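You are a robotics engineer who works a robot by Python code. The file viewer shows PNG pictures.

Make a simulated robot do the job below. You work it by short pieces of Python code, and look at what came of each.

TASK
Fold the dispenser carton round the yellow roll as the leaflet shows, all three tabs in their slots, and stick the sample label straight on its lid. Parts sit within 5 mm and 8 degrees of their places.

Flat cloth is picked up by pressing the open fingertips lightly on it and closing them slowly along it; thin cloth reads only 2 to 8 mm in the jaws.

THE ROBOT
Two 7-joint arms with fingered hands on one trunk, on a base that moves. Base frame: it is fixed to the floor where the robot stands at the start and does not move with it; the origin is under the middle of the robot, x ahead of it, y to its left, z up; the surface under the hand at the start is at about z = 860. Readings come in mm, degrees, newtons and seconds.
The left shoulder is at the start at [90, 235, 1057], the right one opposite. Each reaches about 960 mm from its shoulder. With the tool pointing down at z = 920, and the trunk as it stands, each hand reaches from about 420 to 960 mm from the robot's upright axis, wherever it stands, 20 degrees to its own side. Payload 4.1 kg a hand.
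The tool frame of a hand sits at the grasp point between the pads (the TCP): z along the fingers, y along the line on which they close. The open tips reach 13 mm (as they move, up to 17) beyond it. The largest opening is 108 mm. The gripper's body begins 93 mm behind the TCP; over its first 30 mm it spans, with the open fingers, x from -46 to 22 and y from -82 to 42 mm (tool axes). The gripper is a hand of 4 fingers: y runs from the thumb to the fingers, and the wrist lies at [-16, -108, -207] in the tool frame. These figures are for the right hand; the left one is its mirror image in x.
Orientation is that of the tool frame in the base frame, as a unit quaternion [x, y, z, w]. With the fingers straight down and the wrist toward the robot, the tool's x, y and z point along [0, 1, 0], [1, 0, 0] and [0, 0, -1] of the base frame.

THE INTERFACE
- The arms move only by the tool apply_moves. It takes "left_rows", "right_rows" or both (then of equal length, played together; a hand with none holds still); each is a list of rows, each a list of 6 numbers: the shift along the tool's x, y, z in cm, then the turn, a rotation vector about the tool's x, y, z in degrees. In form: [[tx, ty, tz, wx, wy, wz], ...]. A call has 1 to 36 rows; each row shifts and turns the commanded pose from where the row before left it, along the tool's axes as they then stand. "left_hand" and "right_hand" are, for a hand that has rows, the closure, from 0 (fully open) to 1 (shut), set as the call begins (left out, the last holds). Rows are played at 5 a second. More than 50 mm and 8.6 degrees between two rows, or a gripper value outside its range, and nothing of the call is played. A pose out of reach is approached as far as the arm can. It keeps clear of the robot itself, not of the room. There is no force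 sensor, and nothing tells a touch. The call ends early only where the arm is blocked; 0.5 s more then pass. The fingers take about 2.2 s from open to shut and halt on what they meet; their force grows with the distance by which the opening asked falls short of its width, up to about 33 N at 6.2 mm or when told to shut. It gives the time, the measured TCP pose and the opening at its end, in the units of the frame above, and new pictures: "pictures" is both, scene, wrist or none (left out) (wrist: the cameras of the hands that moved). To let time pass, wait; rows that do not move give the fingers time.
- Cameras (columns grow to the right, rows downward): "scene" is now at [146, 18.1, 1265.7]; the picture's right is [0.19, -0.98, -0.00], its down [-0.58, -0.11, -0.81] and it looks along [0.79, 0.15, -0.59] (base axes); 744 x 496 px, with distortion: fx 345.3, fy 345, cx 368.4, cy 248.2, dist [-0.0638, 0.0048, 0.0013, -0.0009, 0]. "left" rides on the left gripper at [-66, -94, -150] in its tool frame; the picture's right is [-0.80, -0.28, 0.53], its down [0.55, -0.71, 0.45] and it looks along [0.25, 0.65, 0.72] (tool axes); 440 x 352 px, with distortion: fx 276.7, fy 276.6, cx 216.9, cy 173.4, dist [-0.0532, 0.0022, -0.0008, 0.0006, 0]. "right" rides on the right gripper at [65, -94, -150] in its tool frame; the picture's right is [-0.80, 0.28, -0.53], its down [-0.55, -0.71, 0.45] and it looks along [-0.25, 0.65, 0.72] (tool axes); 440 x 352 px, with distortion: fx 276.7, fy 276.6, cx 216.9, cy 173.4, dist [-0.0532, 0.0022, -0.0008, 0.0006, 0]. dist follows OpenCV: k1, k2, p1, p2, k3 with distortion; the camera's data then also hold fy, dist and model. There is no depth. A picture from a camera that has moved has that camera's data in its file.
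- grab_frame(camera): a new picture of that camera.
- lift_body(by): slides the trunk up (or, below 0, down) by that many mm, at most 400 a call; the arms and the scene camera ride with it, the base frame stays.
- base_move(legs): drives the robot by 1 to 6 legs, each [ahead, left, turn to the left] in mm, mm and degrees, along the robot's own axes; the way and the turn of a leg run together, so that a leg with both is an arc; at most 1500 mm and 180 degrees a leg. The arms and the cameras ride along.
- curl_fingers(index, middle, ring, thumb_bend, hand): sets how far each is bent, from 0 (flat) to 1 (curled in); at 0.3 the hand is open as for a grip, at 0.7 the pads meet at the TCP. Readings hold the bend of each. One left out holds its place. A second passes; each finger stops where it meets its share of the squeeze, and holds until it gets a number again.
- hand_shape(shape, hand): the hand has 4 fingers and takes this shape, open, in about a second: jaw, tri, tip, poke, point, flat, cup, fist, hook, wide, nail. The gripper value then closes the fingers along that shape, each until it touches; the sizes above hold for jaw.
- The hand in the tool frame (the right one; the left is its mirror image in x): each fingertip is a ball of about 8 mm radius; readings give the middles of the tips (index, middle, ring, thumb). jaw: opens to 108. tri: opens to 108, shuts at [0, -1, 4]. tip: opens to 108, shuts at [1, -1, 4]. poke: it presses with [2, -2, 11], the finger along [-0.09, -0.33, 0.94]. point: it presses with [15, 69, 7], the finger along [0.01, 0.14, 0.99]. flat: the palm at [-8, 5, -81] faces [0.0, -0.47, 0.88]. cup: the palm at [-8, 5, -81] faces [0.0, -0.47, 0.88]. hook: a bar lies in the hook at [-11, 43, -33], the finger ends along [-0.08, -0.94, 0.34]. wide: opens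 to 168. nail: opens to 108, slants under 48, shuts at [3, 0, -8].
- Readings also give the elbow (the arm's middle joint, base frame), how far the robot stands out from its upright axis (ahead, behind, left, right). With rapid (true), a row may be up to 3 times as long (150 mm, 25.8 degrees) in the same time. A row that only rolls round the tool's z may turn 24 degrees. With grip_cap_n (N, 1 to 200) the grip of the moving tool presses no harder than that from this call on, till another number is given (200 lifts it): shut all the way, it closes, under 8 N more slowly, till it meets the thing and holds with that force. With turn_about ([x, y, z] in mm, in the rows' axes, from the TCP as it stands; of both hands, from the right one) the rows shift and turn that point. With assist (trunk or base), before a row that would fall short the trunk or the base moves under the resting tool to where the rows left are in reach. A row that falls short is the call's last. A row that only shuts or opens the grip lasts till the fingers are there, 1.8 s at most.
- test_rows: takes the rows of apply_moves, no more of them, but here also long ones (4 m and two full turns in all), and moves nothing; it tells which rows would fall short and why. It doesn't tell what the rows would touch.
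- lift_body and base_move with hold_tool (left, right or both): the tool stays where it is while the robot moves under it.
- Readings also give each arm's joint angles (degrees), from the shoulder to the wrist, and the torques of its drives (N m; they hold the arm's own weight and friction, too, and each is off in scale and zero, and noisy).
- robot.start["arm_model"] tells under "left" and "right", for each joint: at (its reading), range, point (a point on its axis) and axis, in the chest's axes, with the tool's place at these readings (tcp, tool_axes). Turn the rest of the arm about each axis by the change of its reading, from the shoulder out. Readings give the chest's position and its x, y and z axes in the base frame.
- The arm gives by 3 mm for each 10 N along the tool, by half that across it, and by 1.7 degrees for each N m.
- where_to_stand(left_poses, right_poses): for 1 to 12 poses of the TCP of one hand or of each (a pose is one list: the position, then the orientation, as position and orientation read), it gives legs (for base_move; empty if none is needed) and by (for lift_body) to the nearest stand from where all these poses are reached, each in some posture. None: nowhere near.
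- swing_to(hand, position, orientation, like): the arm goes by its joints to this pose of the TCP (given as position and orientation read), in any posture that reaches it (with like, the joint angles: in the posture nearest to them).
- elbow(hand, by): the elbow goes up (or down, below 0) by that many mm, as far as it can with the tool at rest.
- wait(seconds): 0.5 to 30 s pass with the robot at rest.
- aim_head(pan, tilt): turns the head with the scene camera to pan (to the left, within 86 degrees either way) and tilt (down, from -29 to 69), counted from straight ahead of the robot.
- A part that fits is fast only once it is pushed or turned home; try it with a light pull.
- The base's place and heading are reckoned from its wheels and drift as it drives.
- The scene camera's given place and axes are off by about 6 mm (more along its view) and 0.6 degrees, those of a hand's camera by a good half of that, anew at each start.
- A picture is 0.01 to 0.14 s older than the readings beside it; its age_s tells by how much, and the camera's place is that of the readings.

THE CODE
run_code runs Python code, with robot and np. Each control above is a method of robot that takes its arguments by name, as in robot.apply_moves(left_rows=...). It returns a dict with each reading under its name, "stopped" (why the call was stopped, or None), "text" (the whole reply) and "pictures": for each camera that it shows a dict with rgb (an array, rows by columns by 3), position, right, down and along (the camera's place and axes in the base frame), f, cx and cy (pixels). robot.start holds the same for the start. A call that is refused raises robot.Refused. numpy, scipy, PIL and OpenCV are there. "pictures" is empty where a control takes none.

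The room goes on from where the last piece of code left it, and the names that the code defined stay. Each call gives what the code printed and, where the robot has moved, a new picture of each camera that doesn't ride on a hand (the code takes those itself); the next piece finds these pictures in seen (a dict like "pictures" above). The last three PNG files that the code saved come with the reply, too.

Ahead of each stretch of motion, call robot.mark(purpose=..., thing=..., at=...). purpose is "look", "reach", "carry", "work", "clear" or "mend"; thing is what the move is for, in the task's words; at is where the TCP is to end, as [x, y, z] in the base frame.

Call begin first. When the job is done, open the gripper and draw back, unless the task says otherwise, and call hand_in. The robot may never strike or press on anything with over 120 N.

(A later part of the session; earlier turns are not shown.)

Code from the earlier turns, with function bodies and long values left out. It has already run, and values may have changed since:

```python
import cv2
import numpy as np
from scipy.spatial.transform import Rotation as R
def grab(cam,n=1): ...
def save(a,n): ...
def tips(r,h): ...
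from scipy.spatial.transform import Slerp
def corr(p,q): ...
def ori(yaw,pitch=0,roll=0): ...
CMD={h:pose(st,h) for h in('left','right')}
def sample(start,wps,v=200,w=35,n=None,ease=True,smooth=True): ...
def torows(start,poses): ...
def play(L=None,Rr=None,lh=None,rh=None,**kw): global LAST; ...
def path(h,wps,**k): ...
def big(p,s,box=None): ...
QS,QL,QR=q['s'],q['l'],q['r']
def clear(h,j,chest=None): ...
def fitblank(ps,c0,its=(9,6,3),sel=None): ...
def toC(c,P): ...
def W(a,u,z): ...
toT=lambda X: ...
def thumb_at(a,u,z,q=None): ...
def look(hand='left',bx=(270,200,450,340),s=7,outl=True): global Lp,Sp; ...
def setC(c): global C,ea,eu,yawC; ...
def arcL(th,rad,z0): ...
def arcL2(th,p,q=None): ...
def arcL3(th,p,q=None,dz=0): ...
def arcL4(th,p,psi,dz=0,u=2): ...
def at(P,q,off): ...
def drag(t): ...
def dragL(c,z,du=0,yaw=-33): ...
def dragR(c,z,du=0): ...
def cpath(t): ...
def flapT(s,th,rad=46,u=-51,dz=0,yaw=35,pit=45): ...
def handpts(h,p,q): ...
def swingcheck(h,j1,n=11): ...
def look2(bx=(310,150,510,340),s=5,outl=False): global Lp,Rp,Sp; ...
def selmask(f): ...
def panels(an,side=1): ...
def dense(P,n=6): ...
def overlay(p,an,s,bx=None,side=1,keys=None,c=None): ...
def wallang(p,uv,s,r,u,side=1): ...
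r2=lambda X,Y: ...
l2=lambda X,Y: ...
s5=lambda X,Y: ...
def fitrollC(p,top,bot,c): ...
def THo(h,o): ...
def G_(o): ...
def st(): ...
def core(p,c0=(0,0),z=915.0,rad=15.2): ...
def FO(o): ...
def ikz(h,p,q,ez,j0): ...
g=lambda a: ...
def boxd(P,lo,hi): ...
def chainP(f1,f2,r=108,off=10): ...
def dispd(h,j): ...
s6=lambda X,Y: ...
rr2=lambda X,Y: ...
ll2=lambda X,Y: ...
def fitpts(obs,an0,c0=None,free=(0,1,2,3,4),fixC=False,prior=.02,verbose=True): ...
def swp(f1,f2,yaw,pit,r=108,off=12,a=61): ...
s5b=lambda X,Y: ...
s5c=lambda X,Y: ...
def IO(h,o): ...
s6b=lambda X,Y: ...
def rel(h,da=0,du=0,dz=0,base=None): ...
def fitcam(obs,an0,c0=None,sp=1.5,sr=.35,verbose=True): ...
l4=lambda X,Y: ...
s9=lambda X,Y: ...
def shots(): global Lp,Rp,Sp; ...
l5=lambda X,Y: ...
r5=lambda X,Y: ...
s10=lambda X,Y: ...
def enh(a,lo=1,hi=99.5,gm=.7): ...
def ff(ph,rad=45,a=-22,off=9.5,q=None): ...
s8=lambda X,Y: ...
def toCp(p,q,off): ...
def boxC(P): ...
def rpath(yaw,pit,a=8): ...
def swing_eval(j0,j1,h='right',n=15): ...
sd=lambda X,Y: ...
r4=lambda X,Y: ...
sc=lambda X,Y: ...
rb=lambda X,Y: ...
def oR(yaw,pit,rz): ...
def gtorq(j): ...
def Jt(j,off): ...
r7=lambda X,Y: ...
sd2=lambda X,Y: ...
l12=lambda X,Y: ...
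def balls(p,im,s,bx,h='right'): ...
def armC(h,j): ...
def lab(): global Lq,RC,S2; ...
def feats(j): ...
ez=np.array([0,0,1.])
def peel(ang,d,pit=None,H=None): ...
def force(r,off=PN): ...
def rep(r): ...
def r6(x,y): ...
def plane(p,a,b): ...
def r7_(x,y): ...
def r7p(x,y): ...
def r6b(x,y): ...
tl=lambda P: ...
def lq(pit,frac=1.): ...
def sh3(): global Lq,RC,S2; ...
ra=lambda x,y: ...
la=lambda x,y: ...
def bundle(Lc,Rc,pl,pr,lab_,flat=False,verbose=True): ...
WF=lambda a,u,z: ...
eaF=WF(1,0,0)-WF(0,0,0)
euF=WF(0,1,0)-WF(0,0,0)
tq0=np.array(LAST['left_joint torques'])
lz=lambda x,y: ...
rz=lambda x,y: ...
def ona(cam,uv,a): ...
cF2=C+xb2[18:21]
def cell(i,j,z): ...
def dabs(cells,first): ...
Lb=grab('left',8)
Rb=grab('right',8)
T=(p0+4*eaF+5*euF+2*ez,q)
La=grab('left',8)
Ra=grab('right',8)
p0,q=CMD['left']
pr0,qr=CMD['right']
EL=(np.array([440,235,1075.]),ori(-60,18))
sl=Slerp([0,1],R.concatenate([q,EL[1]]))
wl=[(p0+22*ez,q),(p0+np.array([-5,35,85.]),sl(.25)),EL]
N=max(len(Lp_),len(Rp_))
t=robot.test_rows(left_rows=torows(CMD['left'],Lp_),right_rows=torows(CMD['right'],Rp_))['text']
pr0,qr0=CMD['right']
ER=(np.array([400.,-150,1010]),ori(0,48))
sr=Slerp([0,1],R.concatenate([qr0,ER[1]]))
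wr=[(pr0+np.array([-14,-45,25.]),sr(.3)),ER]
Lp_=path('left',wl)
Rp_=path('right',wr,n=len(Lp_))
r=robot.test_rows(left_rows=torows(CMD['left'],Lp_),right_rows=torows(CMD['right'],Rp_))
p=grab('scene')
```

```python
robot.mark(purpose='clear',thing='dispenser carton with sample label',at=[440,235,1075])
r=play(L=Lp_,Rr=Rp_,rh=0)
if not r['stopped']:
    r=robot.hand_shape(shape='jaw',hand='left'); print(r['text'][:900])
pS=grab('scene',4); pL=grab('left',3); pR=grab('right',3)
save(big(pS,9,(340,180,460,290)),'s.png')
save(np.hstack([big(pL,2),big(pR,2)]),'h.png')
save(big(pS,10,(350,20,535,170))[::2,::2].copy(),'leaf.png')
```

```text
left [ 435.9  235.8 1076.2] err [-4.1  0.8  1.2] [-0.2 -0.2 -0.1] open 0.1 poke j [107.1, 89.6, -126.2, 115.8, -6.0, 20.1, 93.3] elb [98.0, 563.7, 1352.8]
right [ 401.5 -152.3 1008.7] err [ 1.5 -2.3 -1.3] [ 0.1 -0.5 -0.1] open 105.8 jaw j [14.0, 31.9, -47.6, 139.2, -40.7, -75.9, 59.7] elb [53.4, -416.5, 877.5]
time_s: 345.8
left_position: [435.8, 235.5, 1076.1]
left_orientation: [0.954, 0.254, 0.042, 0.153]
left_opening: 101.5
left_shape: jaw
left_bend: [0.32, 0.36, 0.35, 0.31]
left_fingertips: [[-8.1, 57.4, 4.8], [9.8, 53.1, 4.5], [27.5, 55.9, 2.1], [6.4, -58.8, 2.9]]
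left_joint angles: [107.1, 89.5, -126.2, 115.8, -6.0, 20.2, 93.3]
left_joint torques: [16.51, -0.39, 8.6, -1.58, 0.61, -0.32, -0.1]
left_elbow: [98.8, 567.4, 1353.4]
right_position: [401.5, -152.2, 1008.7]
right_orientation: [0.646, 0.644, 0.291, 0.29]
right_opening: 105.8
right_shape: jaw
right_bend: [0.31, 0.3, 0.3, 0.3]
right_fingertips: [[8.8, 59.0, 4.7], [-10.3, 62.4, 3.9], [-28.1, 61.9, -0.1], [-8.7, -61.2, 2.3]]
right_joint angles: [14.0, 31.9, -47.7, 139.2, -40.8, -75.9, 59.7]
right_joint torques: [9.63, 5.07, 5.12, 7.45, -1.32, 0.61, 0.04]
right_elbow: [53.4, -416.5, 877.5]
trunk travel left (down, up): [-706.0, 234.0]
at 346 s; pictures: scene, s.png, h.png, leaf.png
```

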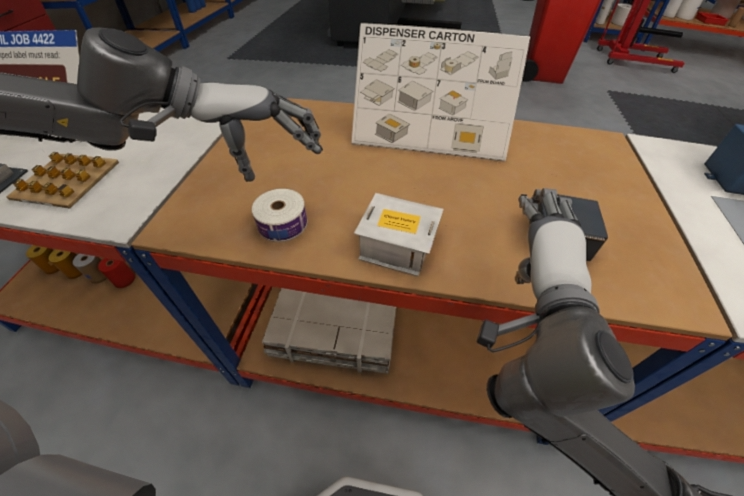

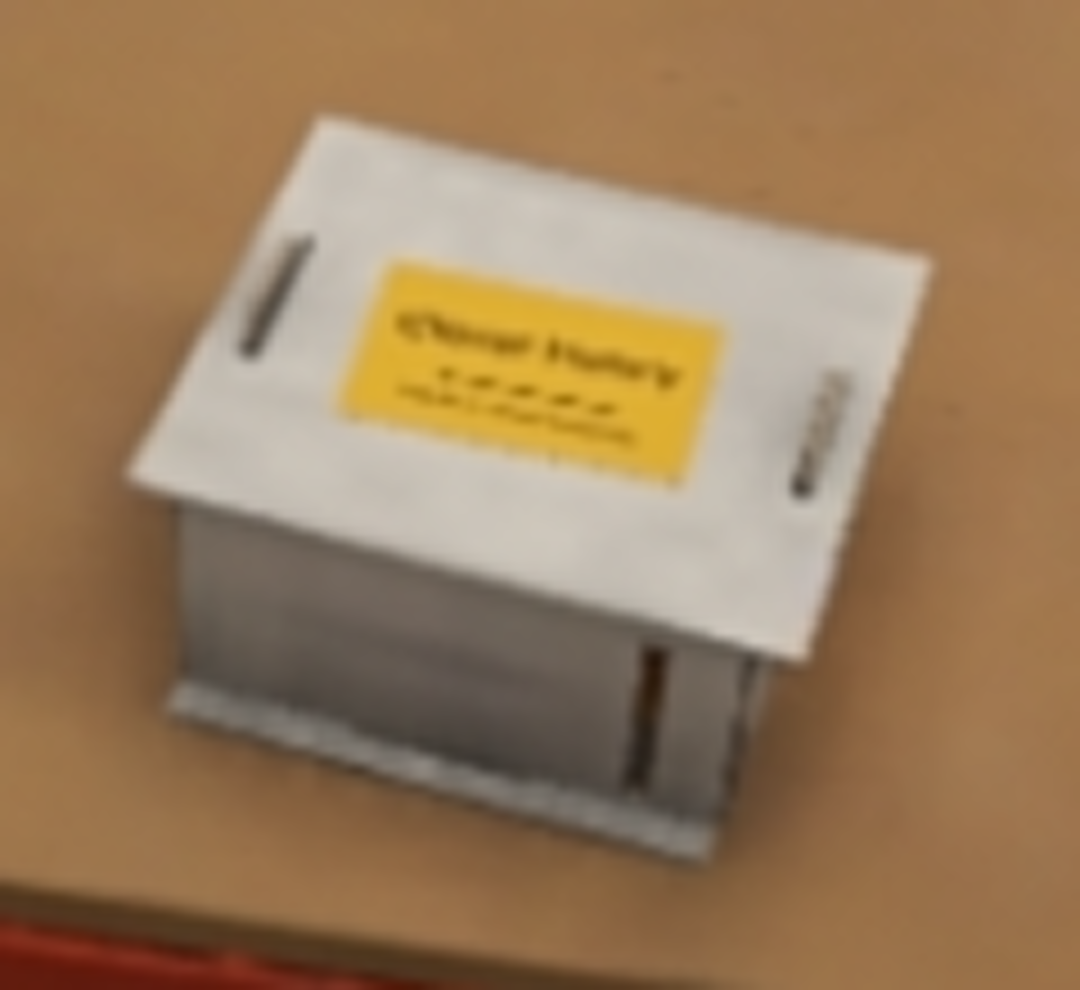

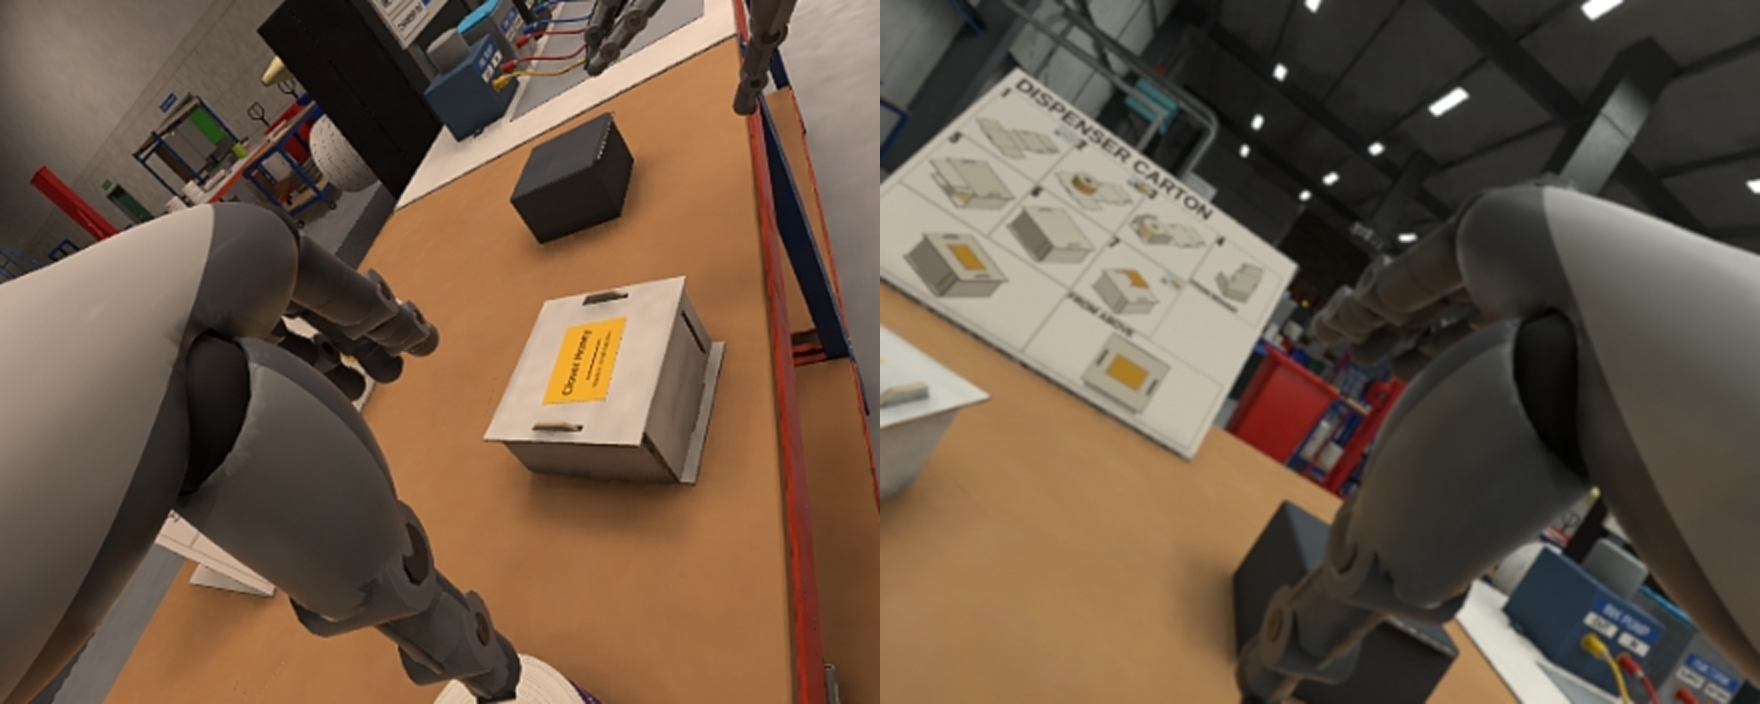

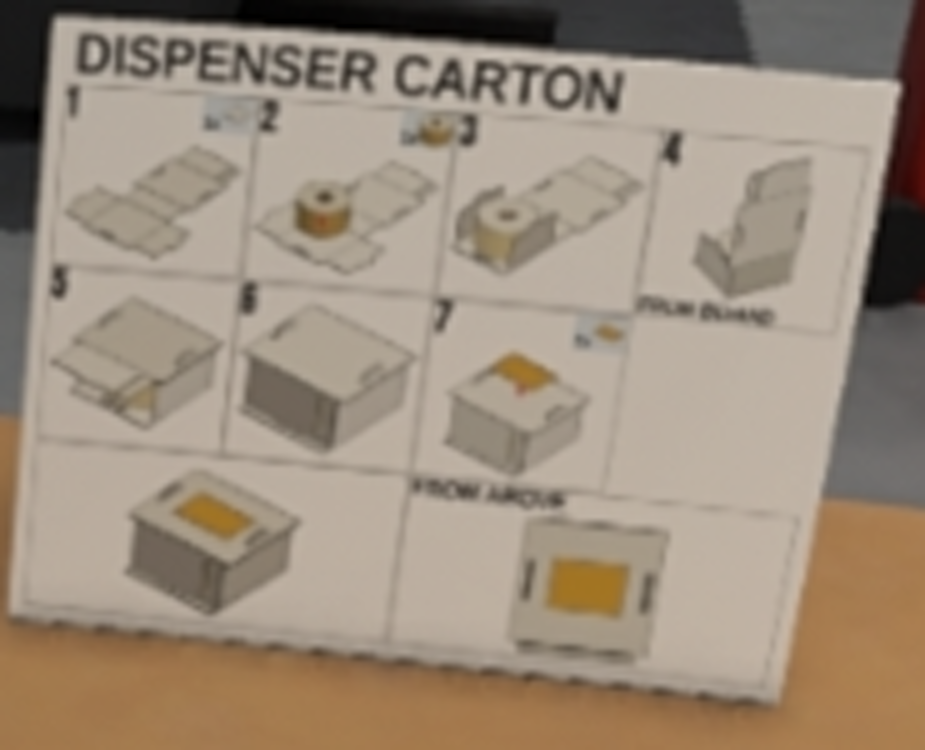

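```python
def rect(p,Q,s=6,half=75,z=859.8+64):
    # top view of the lid plane
    c=np.array([494.6,44.4]); th=np.radians(-9.2)
    ea=np.array([np.cos(th),np.sin(th)]); eu=np.array([-np.sin(th),np.cos(th)])
    N=int(2*half*s); jj,ii=np.meshgrid(np.arange(N),np.arange(N))
    a=half-ii/s; u=half-jj/s
    P=np.stack([c[0]+a*ea[0]+u*eu[0],c[1]+a*ea[1]+u*eu[1],np.full_like(a,z)],-1)
    d=P-np.array(p['position'])
    x=d@np.array(p['right']); y=d@np.array(p['down']); w=d@np.array(p['along'])
    x/=w;y/=w
    k=Q; r2=x*x+y*y; rad=1+k[0]*r2+k[1]*r2*r2
    xd=x*rad+2*k[2]*x*y+k[3]*(r2+2*x*x); yd=y*rad+k[2]*(r2+2*y*y)+2*k[3]*x*y
    return cv2.remap(p['rgb'],(p['f']*xd+p['cx']).astype(np.float32),(p['f']*yd+p['cy']).astype(np.float32),cv2.INTER_CUBIC)
A=rect(pS,[-0.0638,0.0048,0.0013,-0.0009]); B=rect(pL,[-0.0532,0.0022,-0.0008,0.0006])
for im in (A,B):
    h=cv2.cvtColor(cv2.GaussianBlur(im,(0,0),3),cv2.COLOR_RGB2HSV).astype(int)
    lid=((h[...,1]<90)&(h[...,2]>150)).astype(np.uint8)
    cs,_=cv2.findContours(lid,cv2.RETR_EXTERNAL,cv2.CHAIN_APPROX_NONE); c=max(cs,key=cv2.contourArea)
    rl=cv2.minAreaRect(c)
    m=np.zeros_like(lid); cv2.drawContours(m,[c],-1,1,-1); m=cv2.erode(m,np.ones((41,41),np.uint8))
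    lab=((h[...,1]>125)&(h[...,2]>150)&(m>0)).astype(np.uint8)
    cs,_=cv2.findContours(lab,cv2.RETR_EXTERNAL,cv2.CHAIN_APPROX_NONE); c2=max(cs,key=cv2.contourArea)
    rb=cv2.minAreaRect(c2)
    print('lid',np.round(np.array(rl[1])/6,1),round(rl[2],1),'label',np.round(np.array(rb[1])/6,1),round(rb[2],1),'offset (right,toward robot)',np.round((np.array(rb[0])-rl[0])/6,1))
    for r_ in (rl,rb): cv2.polylines(im,[cv2.boxPoints(r_).astype(int)],True,(255,0,0),1)
save(np.hstack([A,B]),'top.png')
save(big(pL,9,(232,128,372,252)),'l.png')
save(big(pR,12,(90,155,155,215)),'leaf.png')
```

```text
lid [128.7 145.6] 89.8 label [49.4 76.3] 86.3 offset (right,toward robot) [-3.7  2.4]
lid [126.2 147.3] 90.0 label [51.9 78.6] 86.4 offset (right,toward robot) [-1.4  1.4]
at 346 s; pictures: top.png, l.png, leaf.png
```

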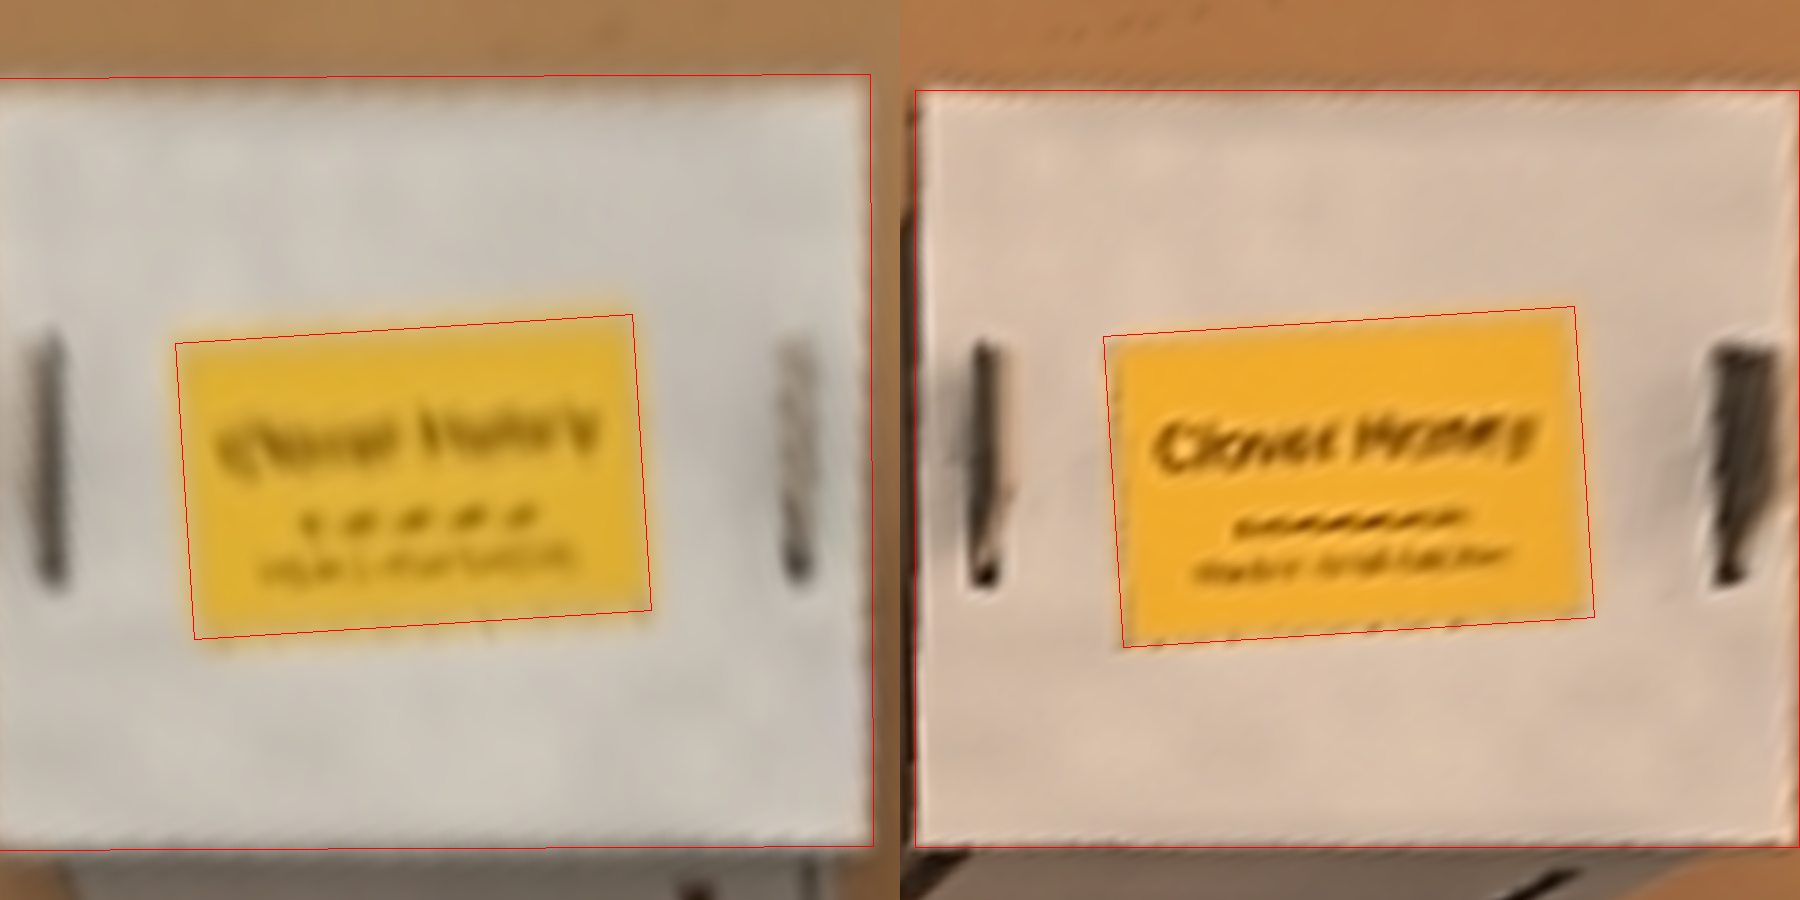

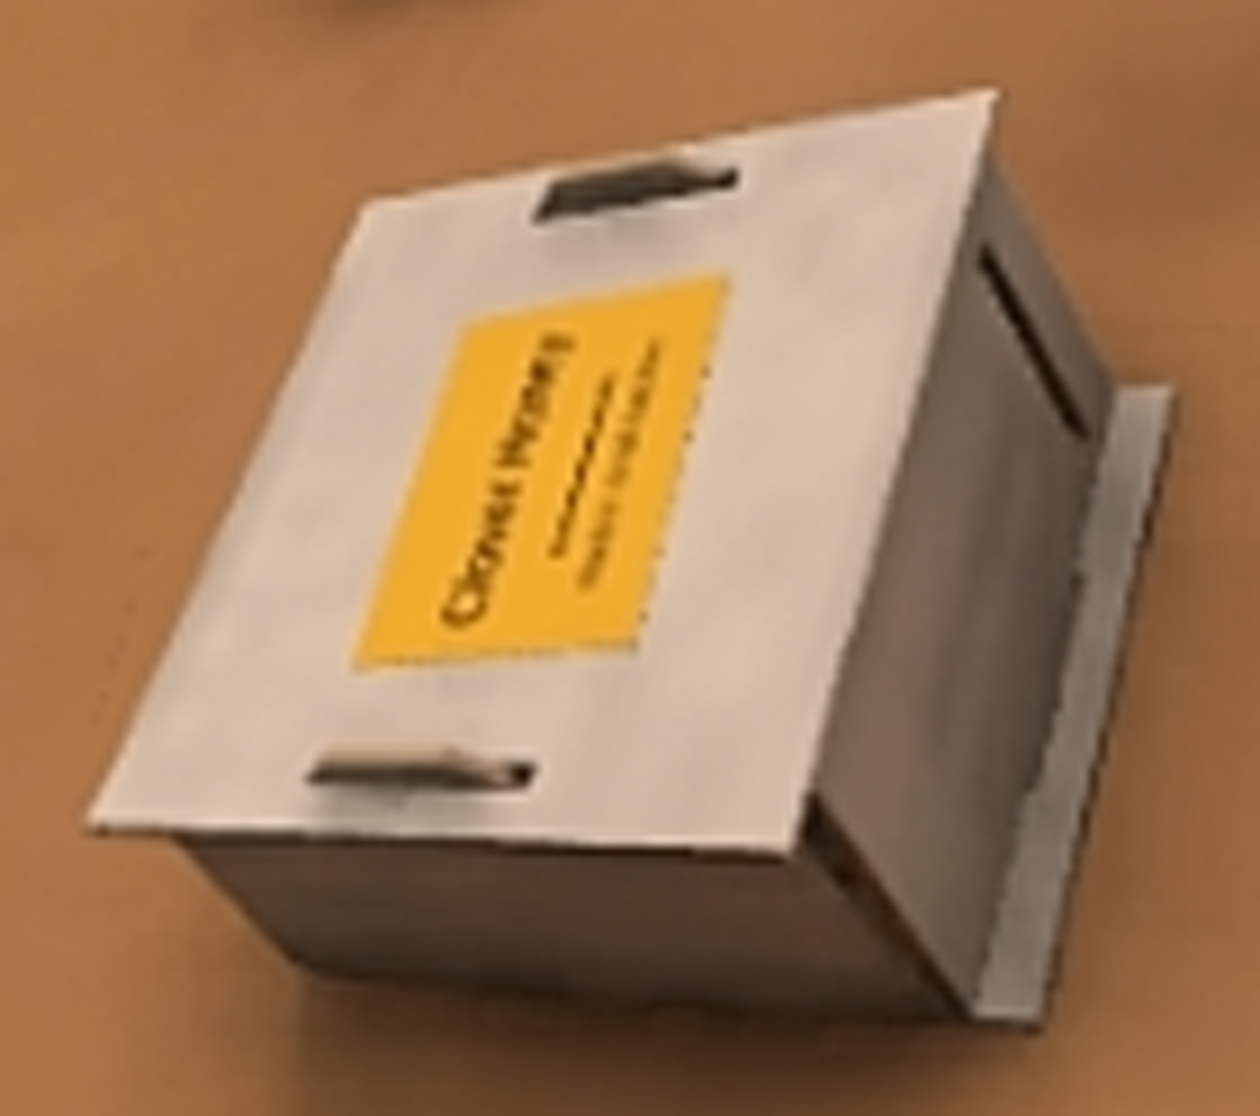

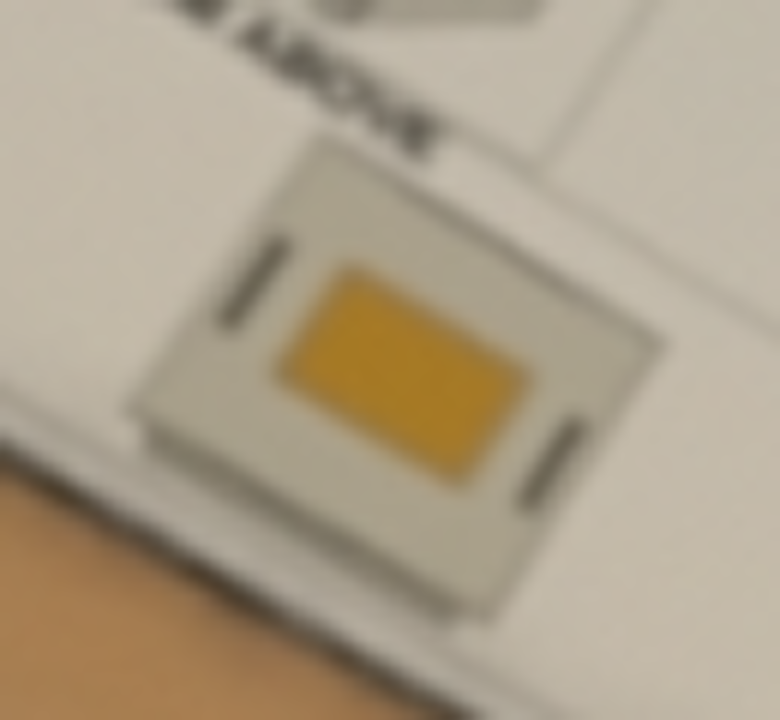

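Request:
hand_in()

```text
Handed in.
```

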